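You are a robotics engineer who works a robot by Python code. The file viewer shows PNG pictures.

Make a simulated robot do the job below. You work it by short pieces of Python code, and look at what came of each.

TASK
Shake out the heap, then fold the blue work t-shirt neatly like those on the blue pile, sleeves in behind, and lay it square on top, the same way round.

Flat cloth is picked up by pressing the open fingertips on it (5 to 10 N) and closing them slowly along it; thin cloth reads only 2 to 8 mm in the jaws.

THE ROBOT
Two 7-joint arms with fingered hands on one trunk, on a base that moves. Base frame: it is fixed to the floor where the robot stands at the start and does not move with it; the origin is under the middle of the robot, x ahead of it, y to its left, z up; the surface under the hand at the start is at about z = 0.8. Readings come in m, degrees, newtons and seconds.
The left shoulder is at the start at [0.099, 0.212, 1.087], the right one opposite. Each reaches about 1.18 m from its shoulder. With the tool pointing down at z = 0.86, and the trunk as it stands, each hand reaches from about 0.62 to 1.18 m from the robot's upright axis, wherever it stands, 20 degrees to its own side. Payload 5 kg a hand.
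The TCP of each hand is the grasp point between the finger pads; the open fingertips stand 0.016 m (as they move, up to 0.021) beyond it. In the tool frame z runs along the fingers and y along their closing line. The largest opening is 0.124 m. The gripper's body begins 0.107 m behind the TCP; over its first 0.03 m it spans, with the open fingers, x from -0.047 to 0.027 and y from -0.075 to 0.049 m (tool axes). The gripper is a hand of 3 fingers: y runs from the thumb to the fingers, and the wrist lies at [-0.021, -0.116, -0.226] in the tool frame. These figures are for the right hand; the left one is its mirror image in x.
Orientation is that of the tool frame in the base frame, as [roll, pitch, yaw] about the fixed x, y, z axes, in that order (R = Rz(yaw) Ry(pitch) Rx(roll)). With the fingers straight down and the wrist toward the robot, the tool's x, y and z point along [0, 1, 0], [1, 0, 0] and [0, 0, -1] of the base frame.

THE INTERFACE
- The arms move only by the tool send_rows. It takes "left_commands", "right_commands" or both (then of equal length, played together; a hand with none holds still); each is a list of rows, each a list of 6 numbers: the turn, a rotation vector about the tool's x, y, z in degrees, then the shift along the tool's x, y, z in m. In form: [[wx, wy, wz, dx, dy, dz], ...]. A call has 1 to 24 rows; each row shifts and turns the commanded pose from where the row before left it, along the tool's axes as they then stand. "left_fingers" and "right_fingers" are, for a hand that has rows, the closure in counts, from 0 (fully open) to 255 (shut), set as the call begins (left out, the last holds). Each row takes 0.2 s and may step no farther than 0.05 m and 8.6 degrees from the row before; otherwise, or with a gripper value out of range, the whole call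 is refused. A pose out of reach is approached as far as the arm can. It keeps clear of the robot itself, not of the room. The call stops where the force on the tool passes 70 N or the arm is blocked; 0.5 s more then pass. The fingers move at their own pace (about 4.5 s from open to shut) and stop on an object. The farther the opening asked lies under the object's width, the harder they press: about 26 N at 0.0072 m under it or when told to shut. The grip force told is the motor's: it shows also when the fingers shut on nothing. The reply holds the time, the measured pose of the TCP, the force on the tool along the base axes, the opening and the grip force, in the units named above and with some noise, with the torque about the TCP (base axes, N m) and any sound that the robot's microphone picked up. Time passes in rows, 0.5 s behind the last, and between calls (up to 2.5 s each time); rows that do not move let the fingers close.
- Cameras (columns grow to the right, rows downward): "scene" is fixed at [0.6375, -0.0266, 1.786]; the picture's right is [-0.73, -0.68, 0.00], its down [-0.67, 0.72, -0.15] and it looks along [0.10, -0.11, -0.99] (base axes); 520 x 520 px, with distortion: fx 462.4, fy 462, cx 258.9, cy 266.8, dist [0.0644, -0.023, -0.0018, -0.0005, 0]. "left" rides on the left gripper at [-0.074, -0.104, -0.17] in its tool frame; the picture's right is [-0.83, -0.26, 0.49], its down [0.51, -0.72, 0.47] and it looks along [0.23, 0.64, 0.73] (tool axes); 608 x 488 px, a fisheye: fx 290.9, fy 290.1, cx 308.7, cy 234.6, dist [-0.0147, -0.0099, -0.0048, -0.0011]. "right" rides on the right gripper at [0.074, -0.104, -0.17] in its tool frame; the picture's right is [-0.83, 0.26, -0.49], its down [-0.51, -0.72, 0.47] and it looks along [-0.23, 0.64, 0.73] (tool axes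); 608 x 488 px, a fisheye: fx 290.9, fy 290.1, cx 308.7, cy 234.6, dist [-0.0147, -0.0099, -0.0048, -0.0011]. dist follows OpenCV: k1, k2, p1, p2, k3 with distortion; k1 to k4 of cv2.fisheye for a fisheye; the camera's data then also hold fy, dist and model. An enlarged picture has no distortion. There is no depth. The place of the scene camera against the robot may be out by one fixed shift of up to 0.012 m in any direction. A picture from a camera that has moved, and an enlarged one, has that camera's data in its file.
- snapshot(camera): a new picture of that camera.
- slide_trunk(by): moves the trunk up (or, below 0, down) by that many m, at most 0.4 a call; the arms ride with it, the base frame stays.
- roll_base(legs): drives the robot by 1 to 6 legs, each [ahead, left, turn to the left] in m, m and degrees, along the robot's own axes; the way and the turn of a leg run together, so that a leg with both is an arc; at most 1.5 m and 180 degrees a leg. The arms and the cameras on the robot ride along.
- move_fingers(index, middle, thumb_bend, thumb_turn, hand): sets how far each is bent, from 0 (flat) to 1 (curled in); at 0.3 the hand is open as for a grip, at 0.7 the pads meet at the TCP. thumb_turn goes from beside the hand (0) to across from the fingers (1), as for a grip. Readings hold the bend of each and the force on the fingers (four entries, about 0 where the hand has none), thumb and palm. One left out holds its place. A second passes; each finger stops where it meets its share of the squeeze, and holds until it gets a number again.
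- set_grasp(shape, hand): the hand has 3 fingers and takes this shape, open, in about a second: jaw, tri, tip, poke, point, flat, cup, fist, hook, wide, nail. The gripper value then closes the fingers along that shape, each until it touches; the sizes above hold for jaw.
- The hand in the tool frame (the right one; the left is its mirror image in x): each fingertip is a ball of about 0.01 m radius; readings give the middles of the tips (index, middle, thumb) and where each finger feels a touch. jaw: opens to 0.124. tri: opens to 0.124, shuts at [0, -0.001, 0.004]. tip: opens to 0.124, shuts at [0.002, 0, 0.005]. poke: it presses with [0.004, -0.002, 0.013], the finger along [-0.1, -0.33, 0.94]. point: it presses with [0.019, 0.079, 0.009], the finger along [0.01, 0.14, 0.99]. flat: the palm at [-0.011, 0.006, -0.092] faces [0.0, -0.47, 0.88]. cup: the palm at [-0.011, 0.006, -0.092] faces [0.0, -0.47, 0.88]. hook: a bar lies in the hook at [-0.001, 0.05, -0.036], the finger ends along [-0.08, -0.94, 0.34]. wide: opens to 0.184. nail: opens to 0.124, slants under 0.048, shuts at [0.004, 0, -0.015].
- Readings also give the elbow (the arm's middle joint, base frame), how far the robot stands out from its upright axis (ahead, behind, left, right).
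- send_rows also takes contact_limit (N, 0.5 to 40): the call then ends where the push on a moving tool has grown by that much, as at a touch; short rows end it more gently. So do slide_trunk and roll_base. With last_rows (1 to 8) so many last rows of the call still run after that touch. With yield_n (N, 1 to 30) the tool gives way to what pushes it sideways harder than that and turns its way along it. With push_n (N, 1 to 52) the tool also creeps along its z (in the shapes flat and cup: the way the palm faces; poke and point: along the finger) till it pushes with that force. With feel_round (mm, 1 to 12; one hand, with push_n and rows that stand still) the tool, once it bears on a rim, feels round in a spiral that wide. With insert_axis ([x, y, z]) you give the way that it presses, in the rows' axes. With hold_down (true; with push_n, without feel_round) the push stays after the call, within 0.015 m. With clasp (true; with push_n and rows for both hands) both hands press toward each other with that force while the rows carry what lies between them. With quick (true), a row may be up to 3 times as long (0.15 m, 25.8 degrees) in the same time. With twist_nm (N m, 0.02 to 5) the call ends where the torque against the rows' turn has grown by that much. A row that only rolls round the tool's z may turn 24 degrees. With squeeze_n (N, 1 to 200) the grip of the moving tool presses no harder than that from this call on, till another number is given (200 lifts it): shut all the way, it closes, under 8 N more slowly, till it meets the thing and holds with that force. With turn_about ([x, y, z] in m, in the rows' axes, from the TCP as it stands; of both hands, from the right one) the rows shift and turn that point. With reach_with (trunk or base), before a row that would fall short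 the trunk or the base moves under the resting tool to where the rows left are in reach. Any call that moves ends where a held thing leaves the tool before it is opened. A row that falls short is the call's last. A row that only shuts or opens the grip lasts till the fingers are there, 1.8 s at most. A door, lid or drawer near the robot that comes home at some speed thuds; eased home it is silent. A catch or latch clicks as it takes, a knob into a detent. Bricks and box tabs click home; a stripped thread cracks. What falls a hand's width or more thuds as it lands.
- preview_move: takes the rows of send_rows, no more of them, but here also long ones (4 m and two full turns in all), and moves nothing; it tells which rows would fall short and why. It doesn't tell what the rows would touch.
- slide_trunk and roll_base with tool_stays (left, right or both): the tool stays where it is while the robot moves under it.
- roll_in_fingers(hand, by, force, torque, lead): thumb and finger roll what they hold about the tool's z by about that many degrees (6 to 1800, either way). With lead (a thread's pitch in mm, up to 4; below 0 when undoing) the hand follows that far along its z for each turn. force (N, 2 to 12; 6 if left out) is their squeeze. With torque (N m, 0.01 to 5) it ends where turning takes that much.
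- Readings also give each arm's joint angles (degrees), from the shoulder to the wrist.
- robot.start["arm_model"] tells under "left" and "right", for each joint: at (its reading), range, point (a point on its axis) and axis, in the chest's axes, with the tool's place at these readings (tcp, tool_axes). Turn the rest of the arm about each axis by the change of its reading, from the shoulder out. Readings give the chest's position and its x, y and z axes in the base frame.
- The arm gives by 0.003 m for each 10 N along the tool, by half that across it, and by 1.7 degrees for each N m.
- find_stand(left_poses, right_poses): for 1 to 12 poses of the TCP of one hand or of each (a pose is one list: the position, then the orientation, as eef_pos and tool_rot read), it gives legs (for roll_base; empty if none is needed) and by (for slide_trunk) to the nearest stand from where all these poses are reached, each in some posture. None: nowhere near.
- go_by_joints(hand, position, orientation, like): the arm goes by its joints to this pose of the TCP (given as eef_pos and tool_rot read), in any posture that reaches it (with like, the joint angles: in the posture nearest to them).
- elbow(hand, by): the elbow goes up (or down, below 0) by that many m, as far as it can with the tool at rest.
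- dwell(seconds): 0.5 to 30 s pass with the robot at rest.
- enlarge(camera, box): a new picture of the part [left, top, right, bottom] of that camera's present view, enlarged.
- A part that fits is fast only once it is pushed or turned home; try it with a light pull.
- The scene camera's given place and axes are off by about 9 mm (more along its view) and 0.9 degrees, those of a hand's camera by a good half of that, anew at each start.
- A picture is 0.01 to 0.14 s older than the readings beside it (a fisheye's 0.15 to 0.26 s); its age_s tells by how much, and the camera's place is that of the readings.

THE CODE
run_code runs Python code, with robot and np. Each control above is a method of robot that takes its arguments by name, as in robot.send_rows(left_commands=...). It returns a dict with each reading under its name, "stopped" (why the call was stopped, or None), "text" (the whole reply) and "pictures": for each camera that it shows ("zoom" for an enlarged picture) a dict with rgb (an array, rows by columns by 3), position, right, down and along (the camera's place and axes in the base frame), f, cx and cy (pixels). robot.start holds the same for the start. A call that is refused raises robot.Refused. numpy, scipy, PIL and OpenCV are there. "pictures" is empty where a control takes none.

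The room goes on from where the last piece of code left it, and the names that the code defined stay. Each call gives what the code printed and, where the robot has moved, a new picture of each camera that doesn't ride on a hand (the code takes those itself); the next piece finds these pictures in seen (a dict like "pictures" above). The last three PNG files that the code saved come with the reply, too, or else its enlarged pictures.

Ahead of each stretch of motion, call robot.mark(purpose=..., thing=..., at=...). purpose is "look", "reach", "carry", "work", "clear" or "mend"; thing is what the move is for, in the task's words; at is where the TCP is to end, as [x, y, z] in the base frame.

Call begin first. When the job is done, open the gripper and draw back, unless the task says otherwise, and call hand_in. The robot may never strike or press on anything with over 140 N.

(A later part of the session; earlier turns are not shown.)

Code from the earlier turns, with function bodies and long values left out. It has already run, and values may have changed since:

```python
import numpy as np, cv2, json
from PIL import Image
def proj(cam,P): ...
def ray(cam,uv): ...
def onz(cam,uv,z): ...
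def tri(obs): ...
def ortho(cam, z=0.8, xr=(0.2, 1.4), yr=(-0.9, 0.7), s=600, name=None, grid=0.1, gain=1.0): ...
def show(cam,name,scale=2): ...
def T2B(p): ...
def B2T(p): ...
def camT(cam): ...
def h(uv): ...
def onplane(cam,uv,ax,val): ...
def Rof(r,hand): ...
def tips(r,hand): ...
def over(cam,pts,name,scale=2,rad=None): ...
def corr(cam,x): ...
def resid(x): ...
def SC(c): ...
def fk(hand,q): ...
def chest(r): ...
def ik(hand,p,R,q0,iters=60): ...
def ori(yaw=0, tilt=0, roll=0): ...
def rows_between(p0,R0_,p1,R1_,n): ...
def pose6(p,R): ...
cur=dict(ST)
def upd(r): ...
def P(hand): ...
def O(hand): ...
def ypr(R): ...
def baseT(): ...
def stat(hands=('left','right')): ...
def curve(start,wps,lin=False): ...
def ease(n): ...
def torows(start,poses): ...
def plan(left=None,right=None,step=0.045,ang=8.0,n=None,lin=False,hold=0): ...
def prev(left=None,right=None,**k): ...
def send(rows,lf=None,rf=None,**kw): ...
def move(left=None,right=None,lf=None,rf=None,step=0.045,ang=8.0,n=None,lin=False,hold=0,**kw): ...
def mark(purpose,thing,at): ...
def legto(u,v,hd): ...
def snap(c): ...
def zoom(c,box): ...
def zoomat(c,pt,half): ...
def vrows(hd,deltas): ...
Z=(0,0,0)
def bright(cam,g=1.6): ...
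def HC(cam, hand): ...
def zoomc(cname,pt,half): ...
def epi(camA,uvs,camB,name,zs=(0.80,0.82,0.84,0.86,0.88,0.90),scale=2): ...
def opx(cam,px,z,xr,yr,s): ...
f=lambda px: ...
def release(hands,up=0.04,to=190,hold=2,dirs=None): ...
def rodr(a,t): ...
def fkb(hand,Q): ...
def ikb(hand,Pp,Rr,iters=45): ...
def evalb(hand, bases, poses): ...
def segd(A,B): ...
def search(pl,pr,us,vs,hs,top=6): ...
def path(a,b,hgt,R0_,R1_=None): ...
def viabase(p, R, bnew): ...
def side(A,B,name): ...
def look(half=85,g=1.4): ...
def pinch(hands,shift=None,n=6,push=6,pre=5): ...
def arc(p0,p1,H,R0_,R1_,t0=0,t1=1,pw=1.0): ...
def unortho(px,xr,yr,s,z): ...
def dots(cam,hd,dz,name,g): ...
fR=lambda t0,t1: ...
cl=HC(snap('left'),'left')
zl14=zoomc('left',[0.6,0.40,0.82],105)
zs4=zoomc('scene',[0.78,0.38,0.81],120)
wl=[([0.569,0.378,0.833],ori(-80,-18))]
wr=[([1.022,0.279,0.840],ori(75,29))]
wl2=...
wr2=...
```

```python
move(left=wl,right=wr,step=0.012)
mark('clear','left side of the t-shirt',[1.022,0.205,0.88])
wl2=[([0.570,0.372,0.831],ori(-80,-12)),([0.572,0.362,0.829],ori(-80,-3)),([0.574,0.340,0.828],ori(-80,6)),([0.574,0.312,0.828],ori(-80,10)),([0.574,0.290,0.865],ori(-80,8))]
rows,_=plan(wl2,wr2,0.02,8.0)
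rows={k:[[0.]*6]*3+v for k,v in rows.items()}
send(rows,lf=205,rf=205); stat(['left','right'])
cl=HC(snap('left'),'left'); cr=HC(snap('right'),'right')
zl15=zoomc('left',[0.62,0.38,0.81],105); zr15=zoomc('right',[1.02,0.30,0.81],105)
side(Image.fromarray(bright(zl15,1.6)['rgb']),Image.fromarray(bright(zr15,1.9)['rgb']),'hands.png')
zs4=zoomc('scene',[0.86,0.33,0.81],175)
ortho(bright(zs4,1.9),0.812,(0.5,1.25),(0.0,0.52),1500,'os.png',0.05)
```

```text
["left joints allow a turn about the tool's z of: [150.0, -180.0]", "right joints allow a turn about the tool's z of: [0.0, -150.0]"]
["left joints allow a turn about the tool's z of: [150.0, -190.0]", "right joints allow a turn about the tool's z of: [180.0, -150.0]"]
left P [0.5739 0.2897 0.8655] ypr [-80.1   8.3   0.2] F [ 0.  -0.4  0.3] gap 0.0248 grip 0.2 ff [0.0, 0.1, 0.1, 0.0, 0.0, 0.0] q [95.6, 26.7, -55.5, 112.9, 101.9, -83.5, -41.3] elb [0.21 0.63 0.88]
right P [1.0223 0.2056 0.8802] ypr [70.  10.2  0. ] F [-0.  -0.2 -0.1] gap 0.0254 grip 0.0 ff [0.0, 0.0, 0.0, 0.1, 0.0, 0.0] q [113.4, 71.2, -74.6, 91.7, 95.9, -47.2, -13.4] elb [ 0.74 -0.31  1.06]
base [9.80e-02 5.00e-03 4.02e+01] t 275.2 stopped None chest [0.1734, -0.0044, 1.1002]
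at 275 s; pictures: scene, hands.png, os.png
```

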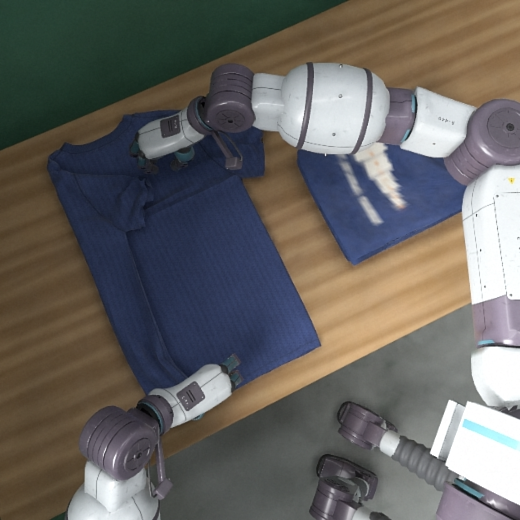

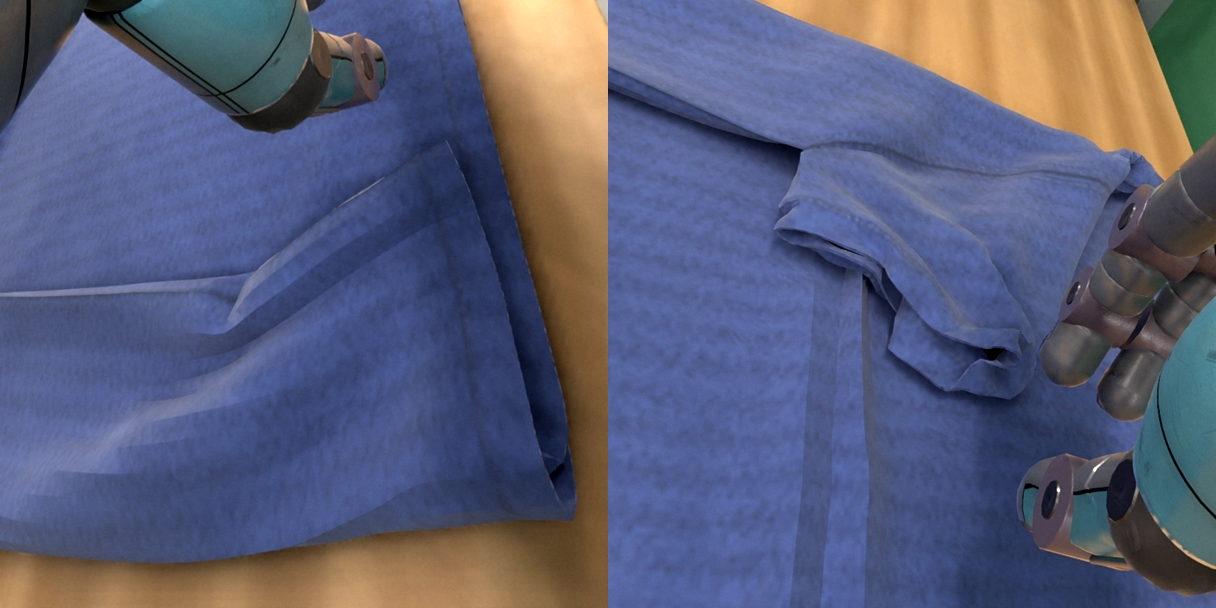

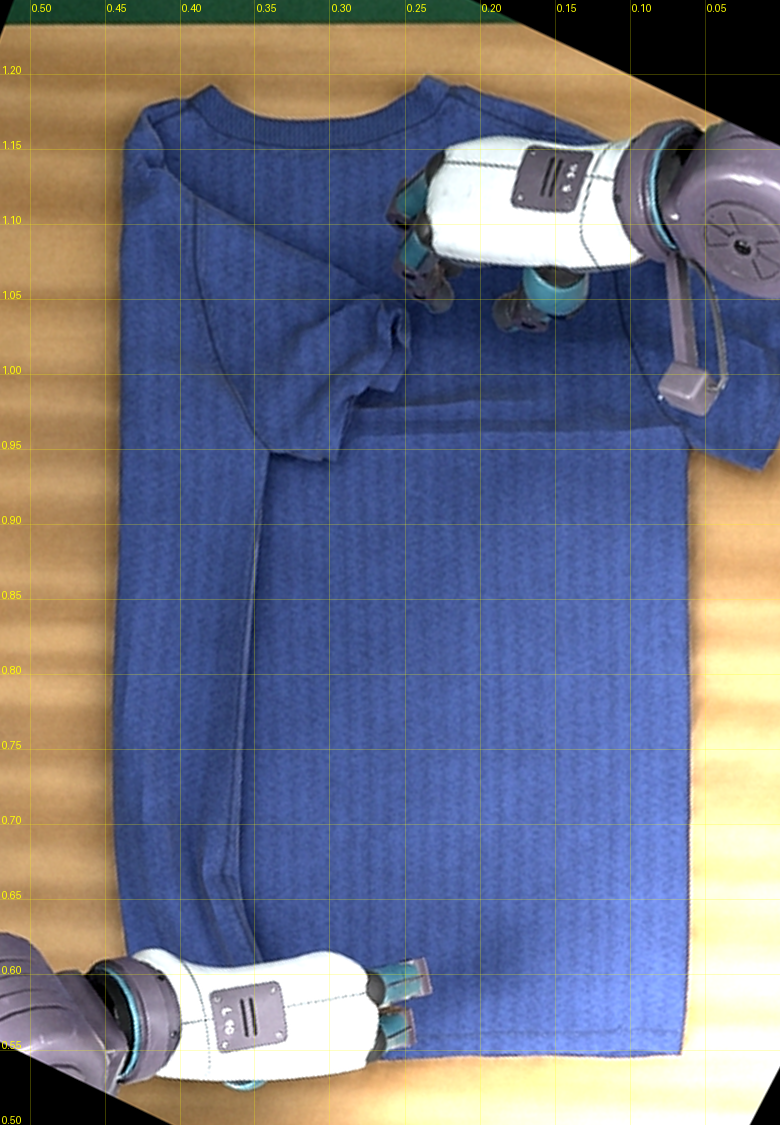

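```python
RR=ori(70,0); RL=ori(-86,0)
aR=[1.031,-0.021,0.865]; aL=[0.567,0.070,0.858]
fR=lambda t0,t1: arc([1.035,-0.011,0.826],[1.035,0.345,0.845],0.15,RR,ori(80,-22),t0,t1)
fL=lambda t0,t1: arc([0.567,0.082,0.816],[0.567,0.245,0.832],0.07,RL,ori(-86,25),t0,t1)
prev(right=[(aR,RR),([1.031,-0.021,0.825],RR)]+[fR(0,1)(s) for s in (0.1,0.3,0.5,0.7,0.9,1)],left=[(aL,RL),([0.567,0.07,0.816],RL)]+[fL(0,1)(s) for s in (0.1,0.3,0.5,0.7,0.9,1)],step=0.1,ang=20)
ps=[(np.array([1.031,-0.021,0.825]),RR)]+[fR(0,1)(s) for s in (0.25,0.5,0.75,1)]
m,pt,q=evalb('right',np.array([baseT()]),ps); print(m.round(0),pt[0,:,3].round(2)); print(np.round(q[0]))
ps=[(np.array([0.567,0.07,0.816]),RL)]+[fL(0,1)(s) for s in (0.25,0.5,0.75,1)]
m,pt,q=evalb('left',np.array([baseT()]),ps); print(m.round(0),pt[0,:,3].round(2)); print(np.round(q[0]))
```

```text
12 rows; every row is in reach
left fingertips at the last pose, as now bent (base frame): [[0.603, 0.007, 0.836], [0.625, 0.0, 0.836], [0.622, 0.044, 0.818]]
right fingertips at the last pose, as now bent (base frame): [[1.092, -0.03, 0.831], [1.112, -0.041, 0.831], [1.078, -0.069, 0.85]]
[[54. 37. 28. 27. 30.]] [[ 0.67 -0.41  1.06]
 [ 0.72 -0.34  1.04]
 [ 0.77 -0.22  1.07]
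 [ 0.79 -0.11  1.07]
 [ 0.78 -0.03  1.04]]
[[ 81.  85. -45.  90. 105. -57. -32.]
 [102.  74. -49.  86.  94. -78. -23.]
 [119.  60. -60.  78.  89. -87. -18.]
 [122.  46. -67.  67.  85. -88. -19.]
 [117.  36. -69.  55.  81. -85. -23.]]
[[28. 27. 28. 30. 34.]] [[0.36 0.55 0.93]
 [0.32 0.59 0.94]
 [0.28 0.61 0.92]
 [0.23 0.62 0.88]
 [0.19 0.61 0.83]]
[[107.   9. -79. 116.  90. -71. -23.]
 [106.  14. -72. 117.  98. -72. -28.]
 [103.  20. -65. 116. 105. -73. -36.]
 [ 97.  24. -60. 114. 110. -75. -45.]
 [ 89.  27. -57. 110. 113. -76. -54.]]
at 275 s; pictures: scene
```

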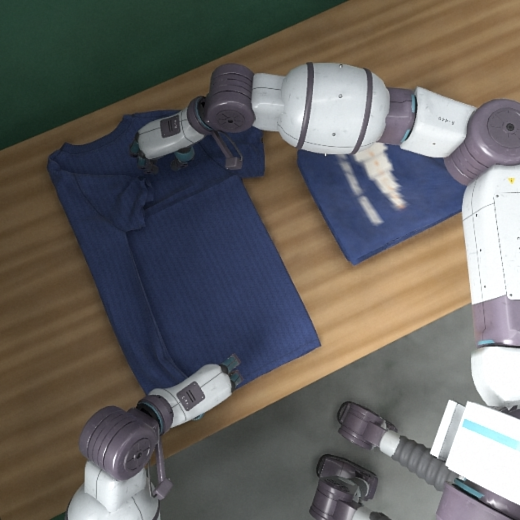

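```python
mark('reach','right cuff and right hem corner of the t-shirt',[1.031,-0.021,0.825])
move(right=[([1.026,0.08,0.888],ori(70,4)),(aR,RR)],left=[([0.57,0.16,0.872],ori(-84,3)),(aL,RL)],lf=194,rf=194)
stat(['left','right'])
zr16=zoomc('right',[1.02,-0.01,0.805],85); zl16=zoomc('left',[0.57,0.075,0.805],75)
dots(zr16,'right',-0.046,'zr.png',1.6)
A=ortho(bright(zr16,1.6),0.803,(0.92,1.12),(-0.1,0.1),3500,None,0.02); B=ortho(bright(zl16,1.4),0.803,(0.49,0.69),(-0.02,0.18),3500,None,0.02); side(B,A,'o.png')
print([B2T(t).round(3) for t in tips(cur,'left')])
```

```text
["left joints allow a turn about the tool's z of: [170.0, -170.0]", "right joints allow a turn about the tool's z of: [190.0, -140.0]"]
left P [0.5665 0.0699 0.8577] ypr [-85.9   0.   -0.2] F [-0.  -0.4  0.1] gap 0.029 grip 0.0 ff [0.0, 0.0, 0.0, 0.1, 0.2, 0.0] q [101.1, 5.9, -69.2, 117.0, 88.1, -81.9, -21.0] elb [0.36 0.53 0.9 ]
right P [ 1.0313 -0.0211  0.8656] ypr [69.9  0.1 -0.1] F [-0.2 -0.2  0.4] gap 0.03 grip 0.0 ff [0.1, 0.0, 0.0, 0.1, 0.0, 0.0] q [108.8, 86.8, -71.4, 90.5, 107.2, -58.5, -31.1] elb [ 0.67 -0.42  1.08]
base [9.80e-02 5.00e-03 4.02e+01] t 277.1 stopped None chest [0.1737, -0.0044, 1.0997]
right [[1.032, 0.005, 0.86], [1.054, -0.003, 0.86], [1.022, -0.046, 0.863]]
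[array([0.561, 0.045, 0.853]), array([0.584, 0.046, 0.853]), array([0.564, 0.096, 0.854])]
at 277 s; pictures: scene, zr.png, o.png
```

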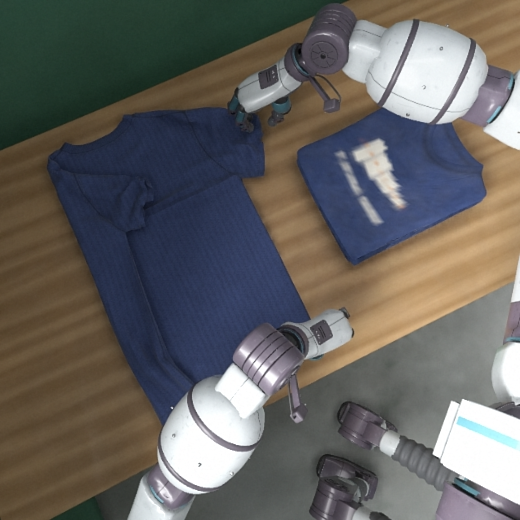

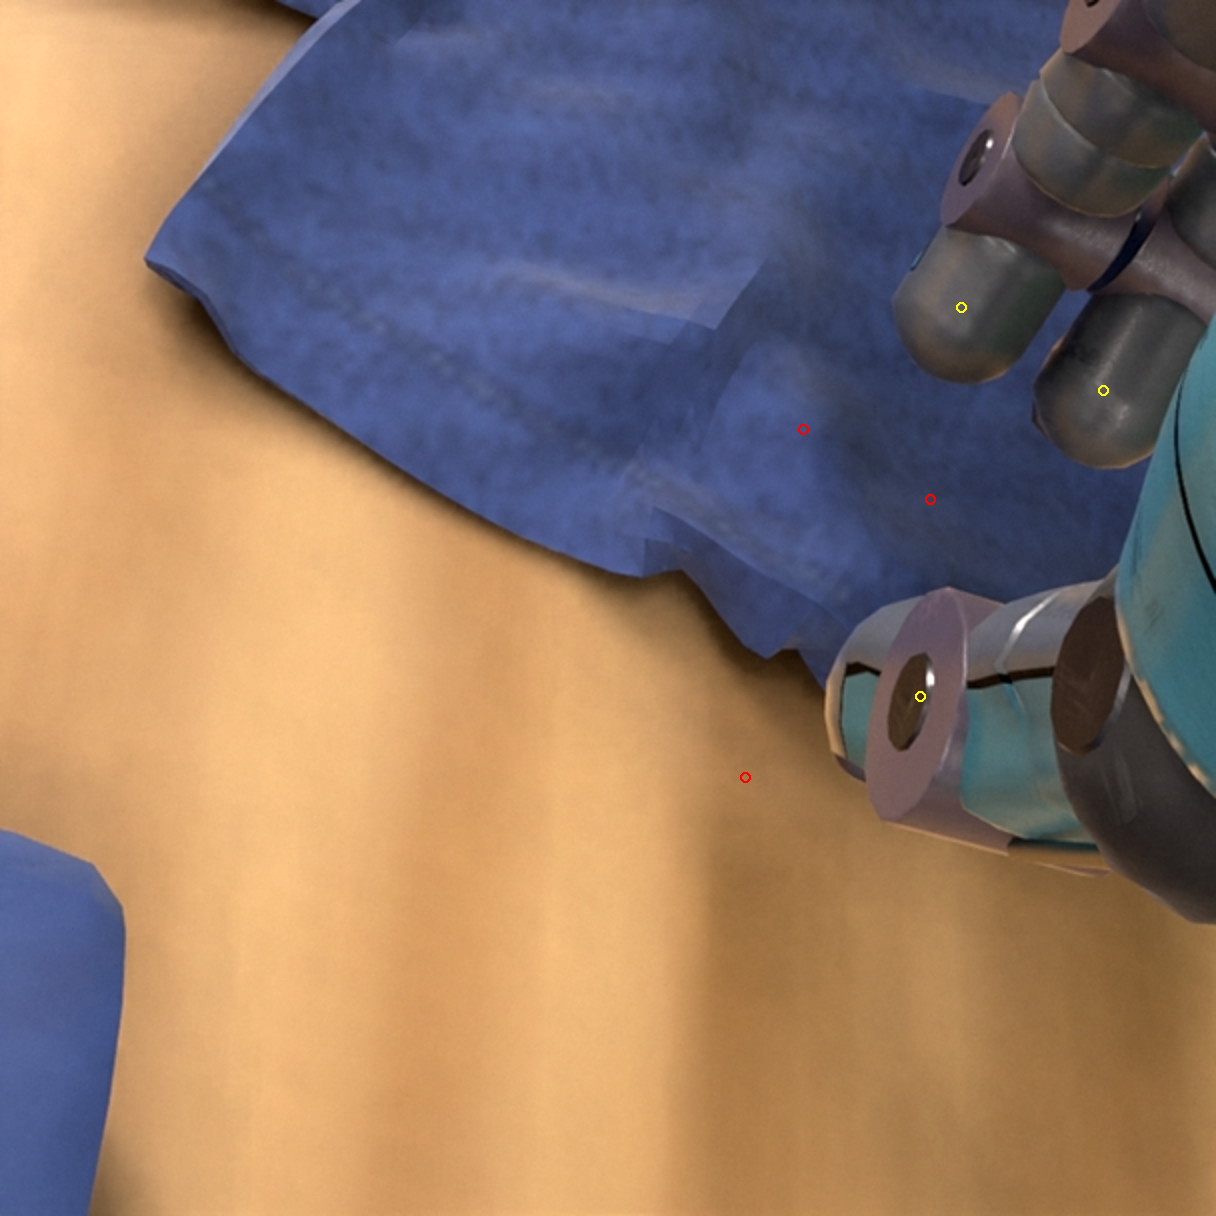

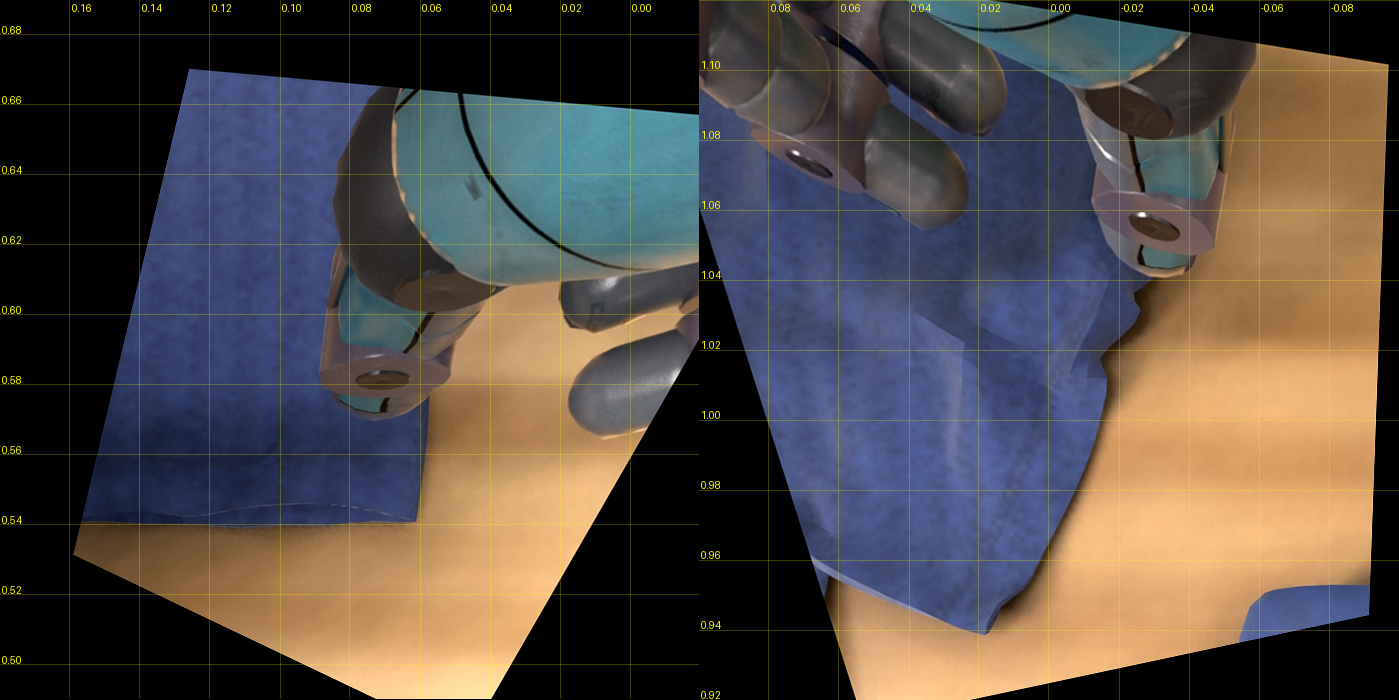

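```python
move(right=[([1.028,-0.018,0.828],RR)],left=[([0.562,0.064,0.818],RL)],step=0.015)
n_=np.array([0.34,0.94,0])
pinch(['left','right'],shift={'left':[0,0.010,0],'right':0.010*n_},n=5,pre=4)
pr0=P('right').copy(); pl0=P('left').copy()
prE=np.array([1.035,0.345,0.845]); plE=np.array([0.562,0.245,0.832])
fR=lambda t0,t1: arc(pr0,prE,0.15,RR,ori(80,-22),t0,t1)
fL=lambda t0,t1: arc(pl0,plE,0.072,RL,ori(-86,25),t0,t1)
mark('work','right side of the t-shirt',prE)
move(right=fR(0,0.5),left=fL(0,0.5),step=0.035)
stat(['left','right'])
cl=HC(snap('left'),'left'); cr=HC(snap('right'),'right')
side(Image.fromarray(bright(cl,1.3)['rgb']),Image.fromarray(bright(cr,1.6)['rgb']),'hands.png')
look(90,1.7); import shutil; shutil.copy('hands.png','hz.png')
side(Image.fromarray(bright(cl,1.3)['rgb']),Image.fromarray(bright(cr,1.6)['rgb']),'hands.png')
sc=snap('scene'); ortho(bright(sc,1.5),0.81,(0.45,1.3),(-0.2,0.6),1100,'os.png',0.05)
```

```text
["left joints allow a turn about the tool's z of: [170.0, -160.0]", "right joints allow a turn about the tool's z of: [190.0, -140.0]"]
["left joints allow a turn about the tool's z of: [170.0, -160.0]", "right joints allow a turn about the tool's z of: [190.0, -140.0]"]
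left P [0.562  0.0637 0.8155] ypr [-86.   -0.1  -0. ] F [-0.   0.1  6.2] gap 0.0294 grip 0.2 ff [0.0, 0.0, 0.0, 0.0, 0.0, 0.0] q [98.0, 6.7, -72.2, 117.3, 84.4, -80.0, -22.5] elb [0.35 0.52 0.87]
right P [ 1.0277 -0.0181  0.8227] ypr [70.3 -0.3 -0.1] F [1.  0.1 4.9] gap 0.0304 grip 0.1 ff [0.0, 0.0, 0.0, 0.0, 0.0, 0.1] q [105.2, 86.5, -72.6, 90.6, 107.5, -54.3, -32.7] elb [ 0.67 -0.41  1.08]
base [9.80e-02 5.00e-03 4.02e+01] t 279.6 stopped None chest [0.173, -0.0041, 1.0998]
["left joints allow a turn about the tool's z of: [170.0, -170.0]", "right joints allow a turn about the tool's z of: [190.0, -140.0]"]
left P [0.5611 0.0735 0.815 ] ypr [-86.    0.1   0. ] F [-0.5 -2.3  5.9] gap 0.0 grip 26.7 ff [0.0, 0.0, 0.0, 0.1, 0.0, 0.0] q [97.8, 7.9, -71.7, 117.5, 85.0, -80.0, -23.5] elb [0.34 0.53 0.87]
right P [ 1.0307 -0.0091  0.8226] ypr [70.4 -0.4  0. ] F [-0.7 -1.6  6.5] gap 0.0 grip 25.9 ff [0.1, 0.0, 0.0, 0.1, 0.0, 0.1] q [105.2, 85.3, -72.2, 89.9, 106.9, -54.7, -32.1] elb [ 0.68 -0.41  1.07]
base [9.80e-02 5.00e-03 4.02e+01] t 283.3 stopped None chest [0.1728, -0.0045, 1.0996]
["left joints allow a turn about the tool's z of: [160.0, -180.0]", "right joints allow a turn about the tool's z of: [170.0, -70.0]"]
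left P [0.5621 0.1595 0.893 ] ypr [-86.1  12.3   0.1] F [-0.  -0.4  0.5] gap 0.0 grip 3.4 ff [0.0, 0.1, 0.1, 0.0, 0.1, 0.1] q [95.9, 16.5, -58.1, 117.4, 100.2, -80.6, -33.2] elb [0.29 0.58 0.87]
right P [1.0341 0.1679 0.981 ] ypr [ 74.7 -11.   -0.8] F [-0.5 -0.5  0. ] gap 0.0 grip 25.7 ff [0.0, 0.0, 0.0, 0.0, 0.1, 0.0] q [122.6, 61.4, -67.5, 78.9, 91.7, -83.7, -17.8] elb [ 0.77 -0.23  1.09]
base [9.80e-02 5.00e-03 4.02e+01] t 285.7 stopped None chest [0.1737, -0.0046, 1.0997]
at 286 s; pictures: scene, hz.png, hands.png, os.png
```

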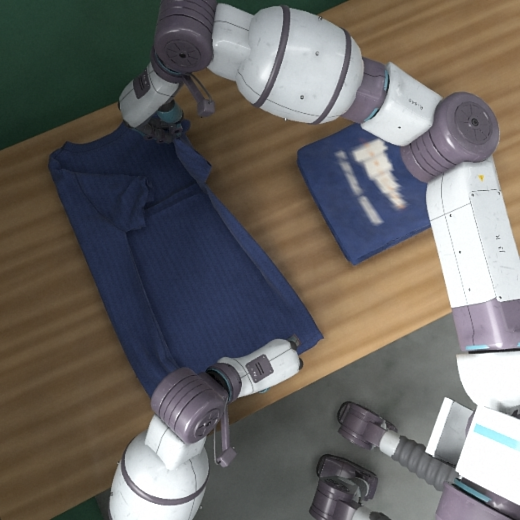

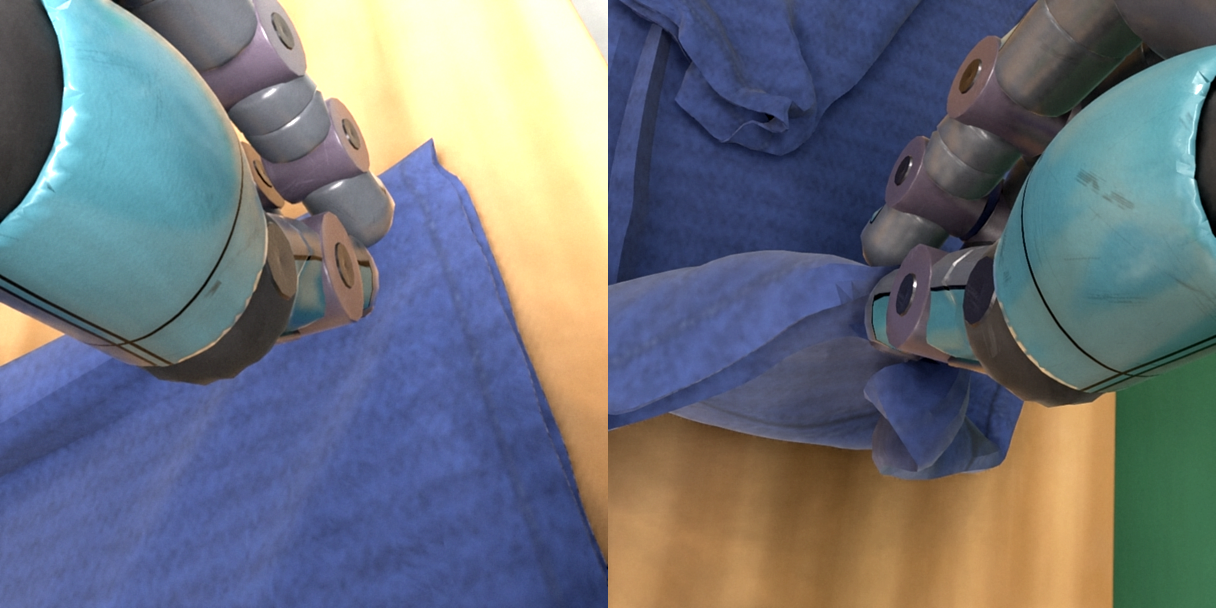

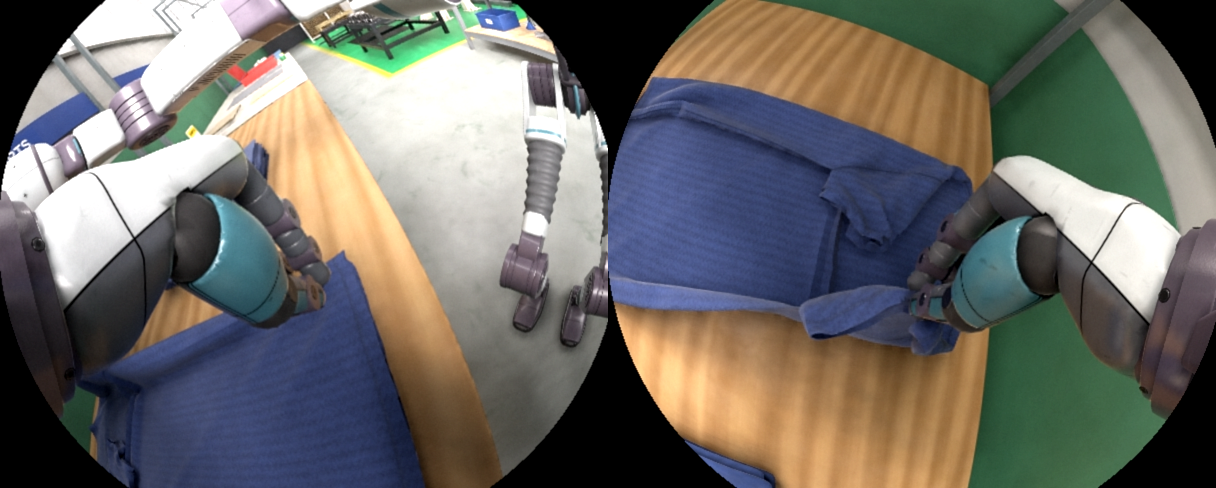

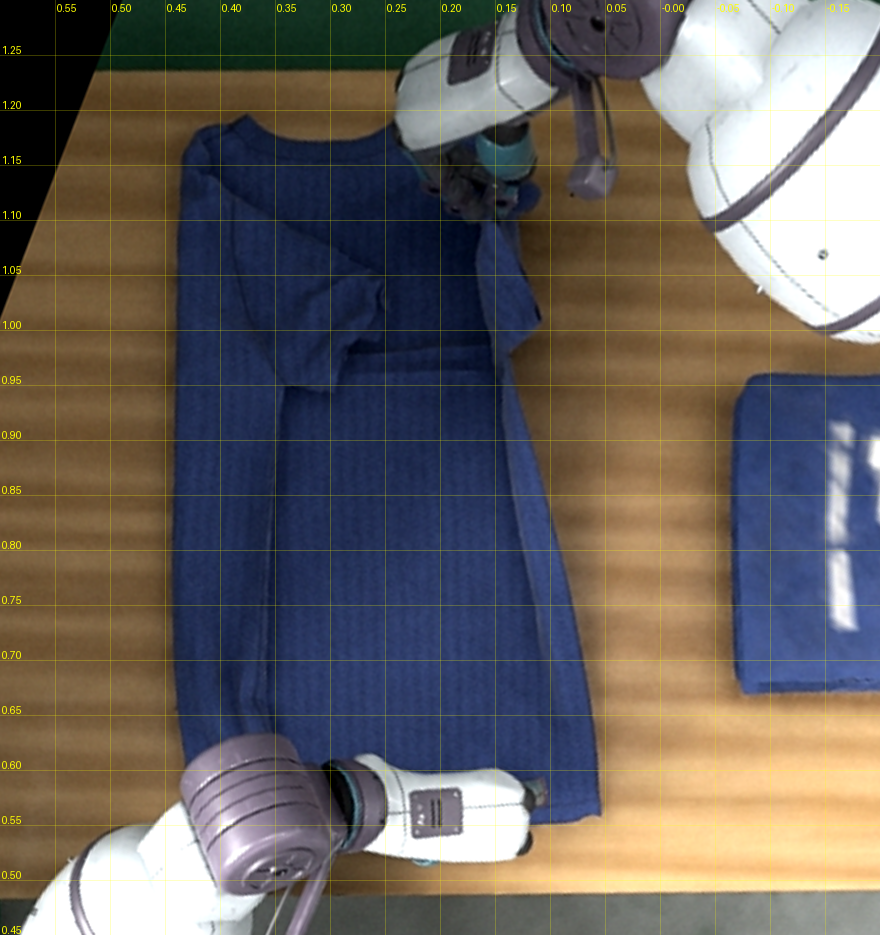

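```python
zr17=zoomc('right',P('right')+[-0.01,-0.01,-0.03],135); show(bright(zr17,1.8),'zr.png',2)
zl17=zoomc('left',[0.58,0.08,0.805],60); ortho(bright(zl17,1.4),0.803,(0.51,0.69),(0.0,0.18),4000,'ol.png',0.02)
zs5=zoomc('scene',[1.02,0.16,0.92],55); show(bright(zs5,1.9),'zs.png',2)
```

```text
at 286 s; pictures: zr.png, ol.png, zs.png
```

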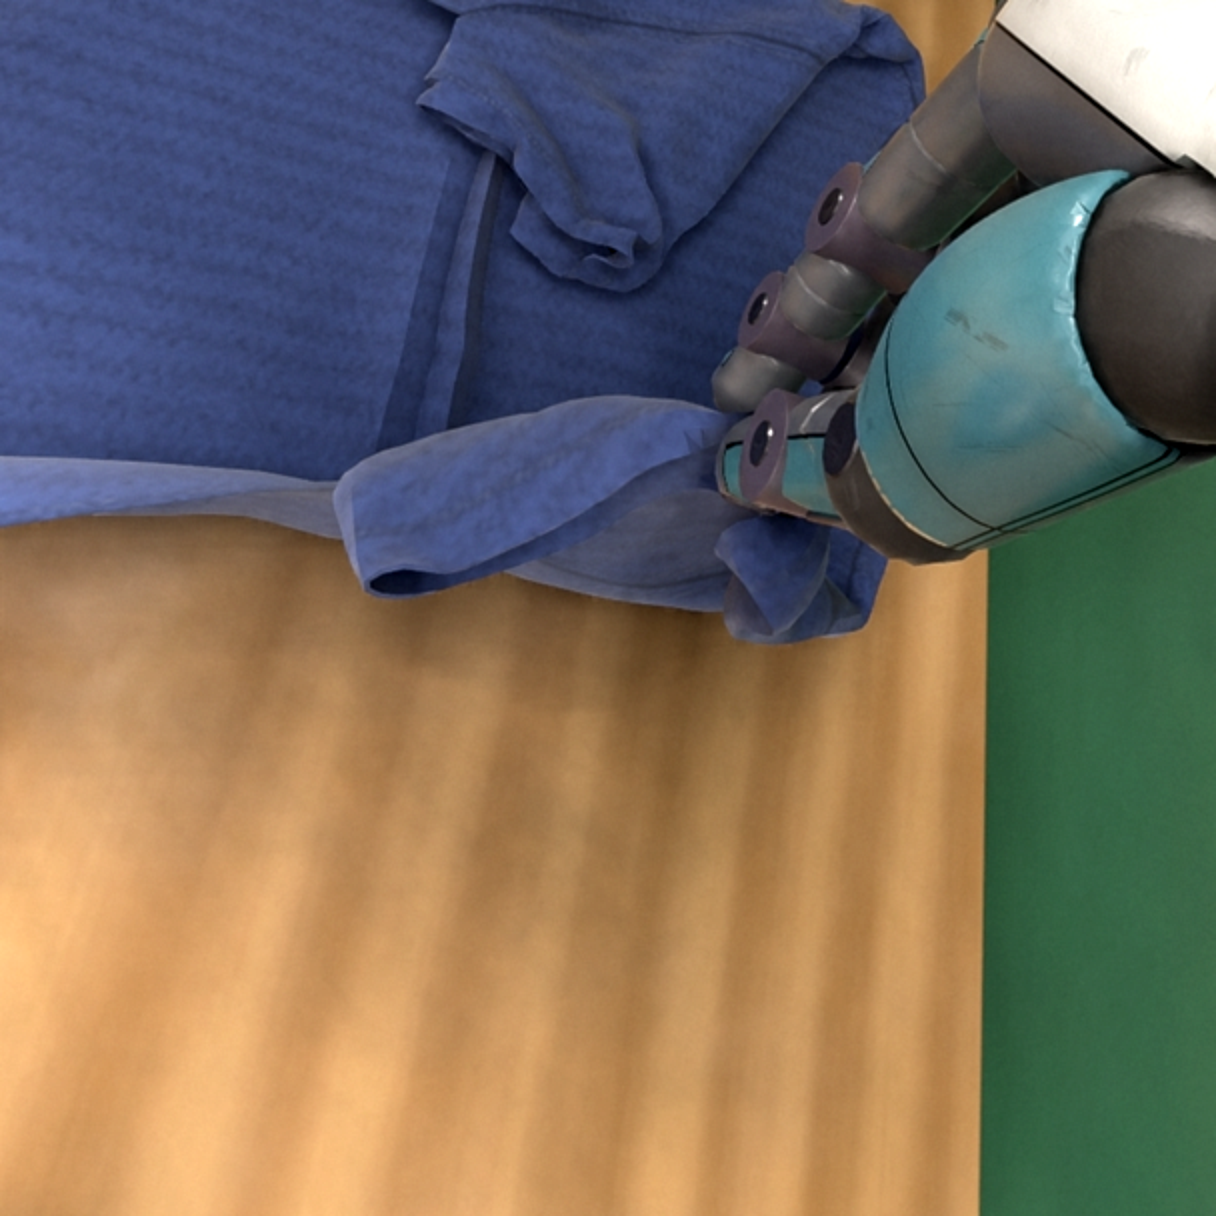

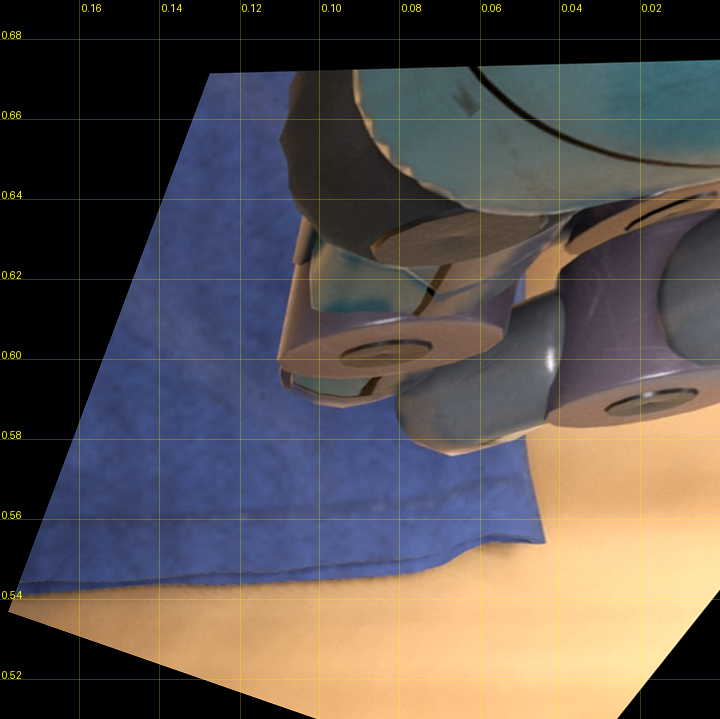

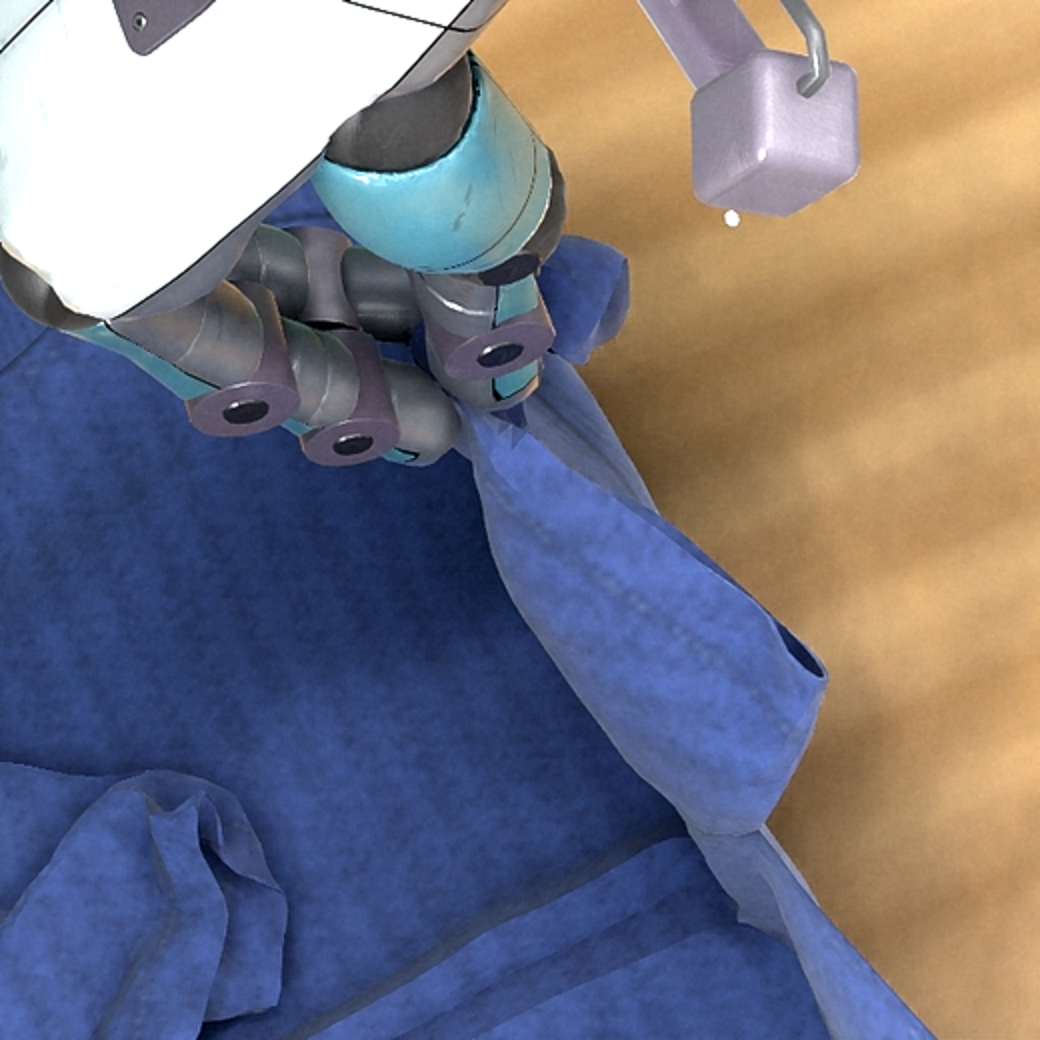

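```python
mark('mend','right hem corner of the t-shirt',[0.574,0.078,0.816])
move(left=[([0.568,0.110,0.875],ori(-86,5)),([0.574,0.079,0.842],RL),([0.574,0.078,0.818],RL)],lf=196,step=0.03)
zl18=zoomc('left',[0.574,0.07,0.805],60)
send({'left':[[0.]*6]*3},push_n=6); stat(['left'])
send({'left':vrows('left',[[0,0.0025,0]]*4+[Z,Z])},lf=255,push_n=6); stat(['left'])
pl0=P('left').copy(); plE=np.array([0.565,0.238,0.832])
fL=lambda t0,t1: arc(pl0,plE,0.066,RL,ori(-86,25),t0,t1)
mark('work','right side of the t-shirt',plE)
move(left=fL(0,0.45),step=0.025); stat(['left','right'])
zl19=zoomc('left',P('left')+[0.02,0,-0.03],100)
side(Image.fromarray(bright(zl18,1.4)['rgb']),Image.fromarray(bright(zl19,1.4)['rgb']),'hands.png')
sc=snap('scene'); ortho(bright(sc,1.5),0.81,(0.45,1.3),(-0.2,0.6),1100,'os.png',0.05)
for yw,tl in [(80,-22),(80,-40),(80,-55),(70,-45),(90,-45)]:
    m,pt,q=evalb('right',np.array([baseT()]),[(np.array([1.035,0.28,0.93]),ori(yw,tl*0.8)),(np.array([1.035,0.345,0.845]),ori(yw,tl))]); print(yw,tl,m.round(0),np.round(q[0]).tolist())
```

```text
["left joints allow a turn about the tool's z of: [170.0, -170.0]"]
["left joints allow a turn about the tool's z of: [170.0, -170.0]"]
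left P [0.574  0.0776 0.8153] ypr [-86.1   0.1  -0.2] F [0.3 0.1 6.6] gap 0.0281 grip 0.0 ff [0.0, 0.0, 0.1, 0.0, 0.0, 0.0] q [98.4, 7.4, -71.6, 115.5, 85.9, -80.0, -25.0] elb [0.35 0.53 0.88]
base [9.80e-02 5.00e-03 4.02e+01] t 289.0 stopped None chest [0.1734, -0.0043, 1.0997]
["left joints allow a turn about the tool's z of: [170.0, -170.0]"]
left P [0.5744 0.0883 0.8157] ypr [-86.2   0.1  -0.1] F [0.3 0.4 7. ] gap 0.0 grip 26.0 ff [0.1, 0.0, 0.0, 0.0, 0.1, 0.0] q [98.4, 8.4, -71.1, 115.7, 86.5, -80.4, -25.9] elb [0.34 0.54 0.88]
base [9.80e-02 5.00e-03 4.02e+01] t 290.8 stopped None chest [0.1735, -0.0041, 1.0996]
["left joints allow a turn about the tool's z of: [160.0, -180.0]"]
left P [0.5704 0.1526 0.8856] ypr [-85.9  11.4   0.2] F [-0.2  0.2  0.4] gap 0.0 grip 25.6 ff [0.1, 0.0, 0.1, 0.0, 0.0, 0.0] q [96.3, 15.6, -59.5, 116.5, 98.8, -80.0, -33.0] elb [0.29 0.57 0.87]
right P [1.0342 0.1681 0.9809] ypr [ 74.7 -10.9  -0.9] F [ 0.  -0.1  0.2] gap 0.0 grip 26.1 ff [0.0, 0.0, 0.0, 0.1, 0.0, 0.0] q [122.6, 61.5, -67.5, 78.9, 91.7, -83.7, -17.8] elb [ 0.77 -0.24  1.09]
base [9.80e-02 5.00e-03 4.02e+01] t 292.5 stopped None chest [0.1739, -0.0044, 1.0996]
80 -22 [[27. 30.]] [[121.0, 46.0, -67.0, 66.0, 86.0, -88.0, -22.0], [117.0, 36.0, -69.0, 55.0, 81.0, -85.0, -23.0]]
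80 -40 [[19. 19.]] [[128.0, 39.0, -79.0, 55.0, 86.0, -96.0, -24.0], [123.0, 24.0, -78.0, 35.0, 78.0, -96.0, -29.0]]
80 -55 [[12. -1.]] [[131.0, 31.0, -87.0, 44.0, 85.0, -103.0, -28.0], [124.0, 14.0, -80.0, 21.0, 69.0, -105.0, -35.0]]
70 -45 [[17. 15.]] [[129.0, 36.0, -81.0, 51.0, 85.0, -98.0, -16.0], [124.0, 15.0, -75.0, 17.0, 72.0, -99.0, -29.0]]
90 -45 [[17. 17.]] [[129.0, 36.0, -82.0, 53.0, 87.0, -98.0, -34.0], [124.0, 20.0, -81.0, 31.0, 77.0, -98.0, -40.0]]
at 293 s; pictures: scene, hands.png, os.png
```

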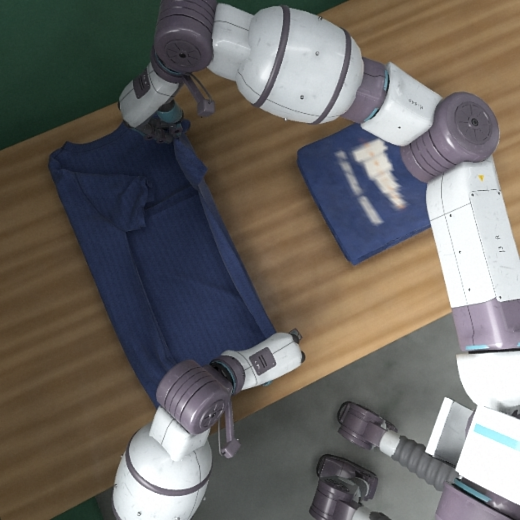

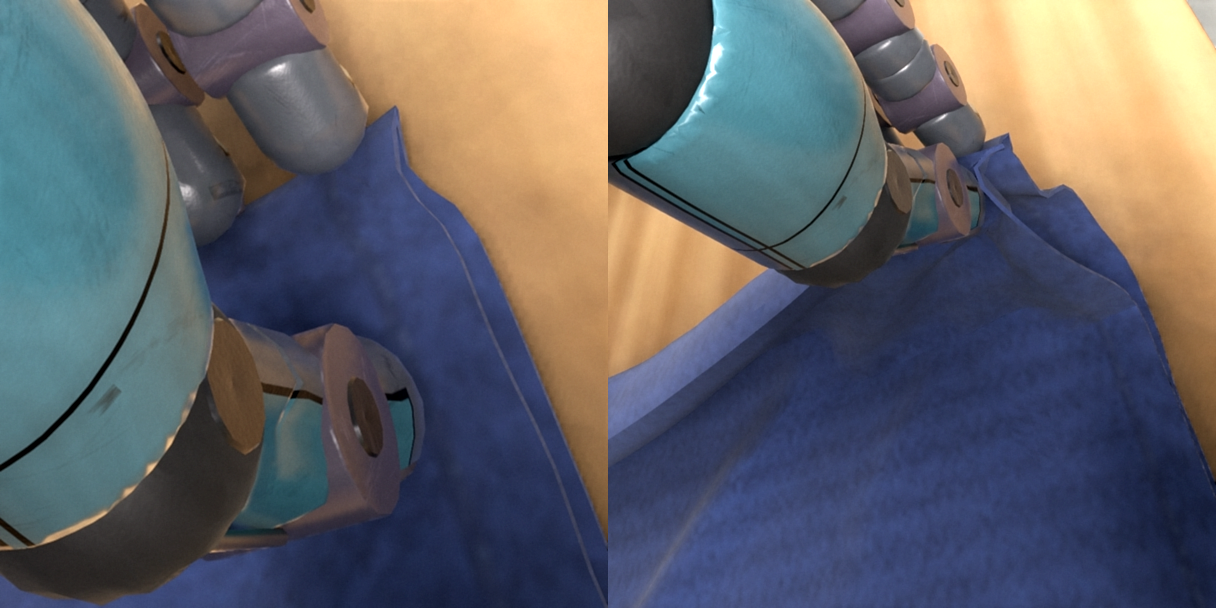

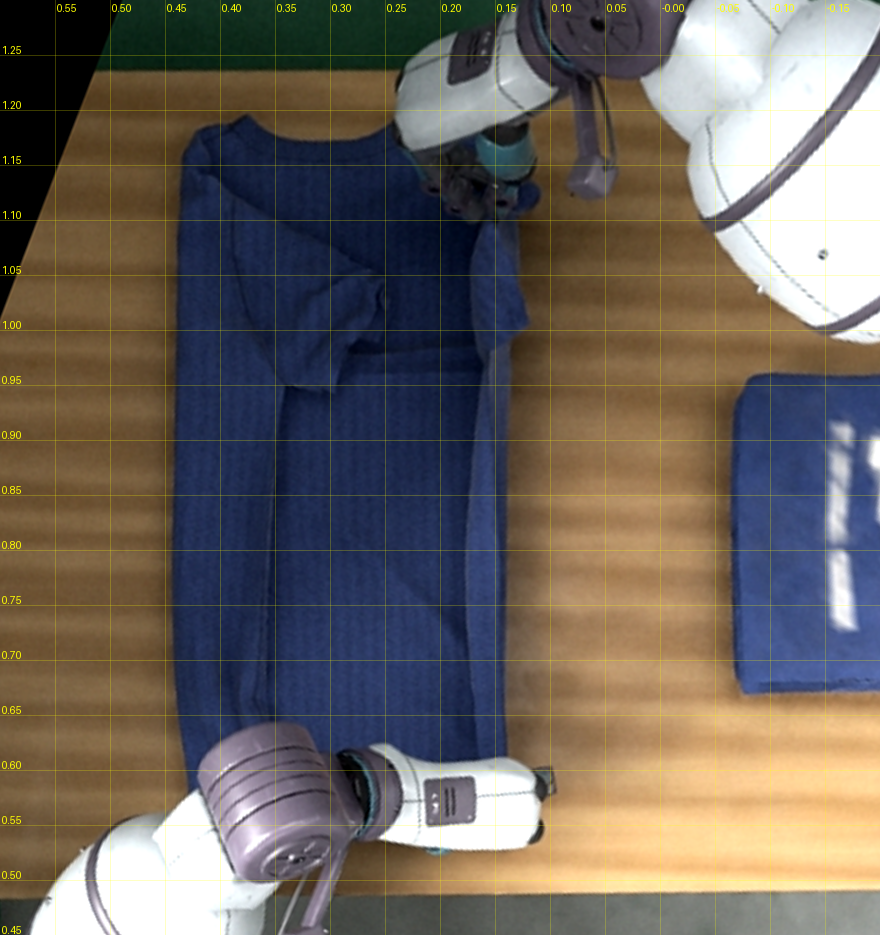

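```python
mark('work','right side of the t-shirt',[1.035,0.322,0.845])
wr=[([1.035,0.215,0.974],ori(76,-22)),([1.036,0.262,0.948],ori(78,-32)),([1.036,0.292,0.915],ori(79,-38)),([1.036,0.308,0.888],ori(80,-40))]
wl=[([0.567,0.175,0.881],ori(-86,17)),([0.565,0.198,0.866],ori(-86,23)),([0.565,0.210,0.850],ori(-86,27))]
prev(right=wr,left=wl)
move(right=wr,left=wl,step=0.03); stat(['left','right'])
cl=HC(snap('left'),'left'); cr=HC(snap('right'),'right')
zl20=zoomc('left',P('left')+[0.02,0,-0.02],110); zr20=zoomc('right',P('right')+[-0.01,-0.04,-0.03],130)
side(Image.fromarray(bright(zl20,1.4)['rgb']),Image.fromarray(bright(zr20,1.8)['rgb']),'hands.png')
zs4=zoomc('scene',[0.86,0.30,0.81],175)
ortho(bright(zs4,1.9),0.812,(0.5,1.25),(0.05,0.52),1500,'os.png',0.05)
```

```text
5 rows; every row is in reach
left fingertips at the last pose, as now bent (base frame): [[0.592, -0.012, 0.848], [0.615, -0.017, 0.849], [0.606, 0.003, 0.841]]
right fingertips at the last pose, as now bent (base frame): [[1.07, -0.077, 0.879], [1.09, -0.091, 0.882], [1.071, -0.091, 0.89]]
["left joints allow a turn about the tool's z of: [140.0, -190.0]", "right joints allow a turn about the tool's z of: [130.0, -20.0]"]
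left P [0.5651 0.21   0.8503] ypr [-85.6  27.   -0.3] F [-0.6  0.2  0.8] gap 0.0 grip 26.3 ff [0.0, 0.0, 0.1, 0.1, 0.0, 0.0] q [85.0, 22.7, -52.4, 112.6, 109.3, -77.2, -49.2] elb [0.21 0.58 0.81]
right P [1.0347 0.3086 0.8873] ypr [ 80.2 -39.9   0.7] F [-0.5  0.2  0.4] gap 0.0 grip 26.4 ff [0.1, 0.1, 0.0, 0.1, 0.0, 0.1] q [125.4, 29.9, -79.4, 43.6, 81.2, -99.4, -26.5] elb [0.78 0.03 1.09]
base [9.80e-02 5.00e-03 4.02e+01] t 295.4 stopped None chest [0.174, -0.0042, 1.0995]
at 296 s; pictures: scene, hands.png, os.png
```

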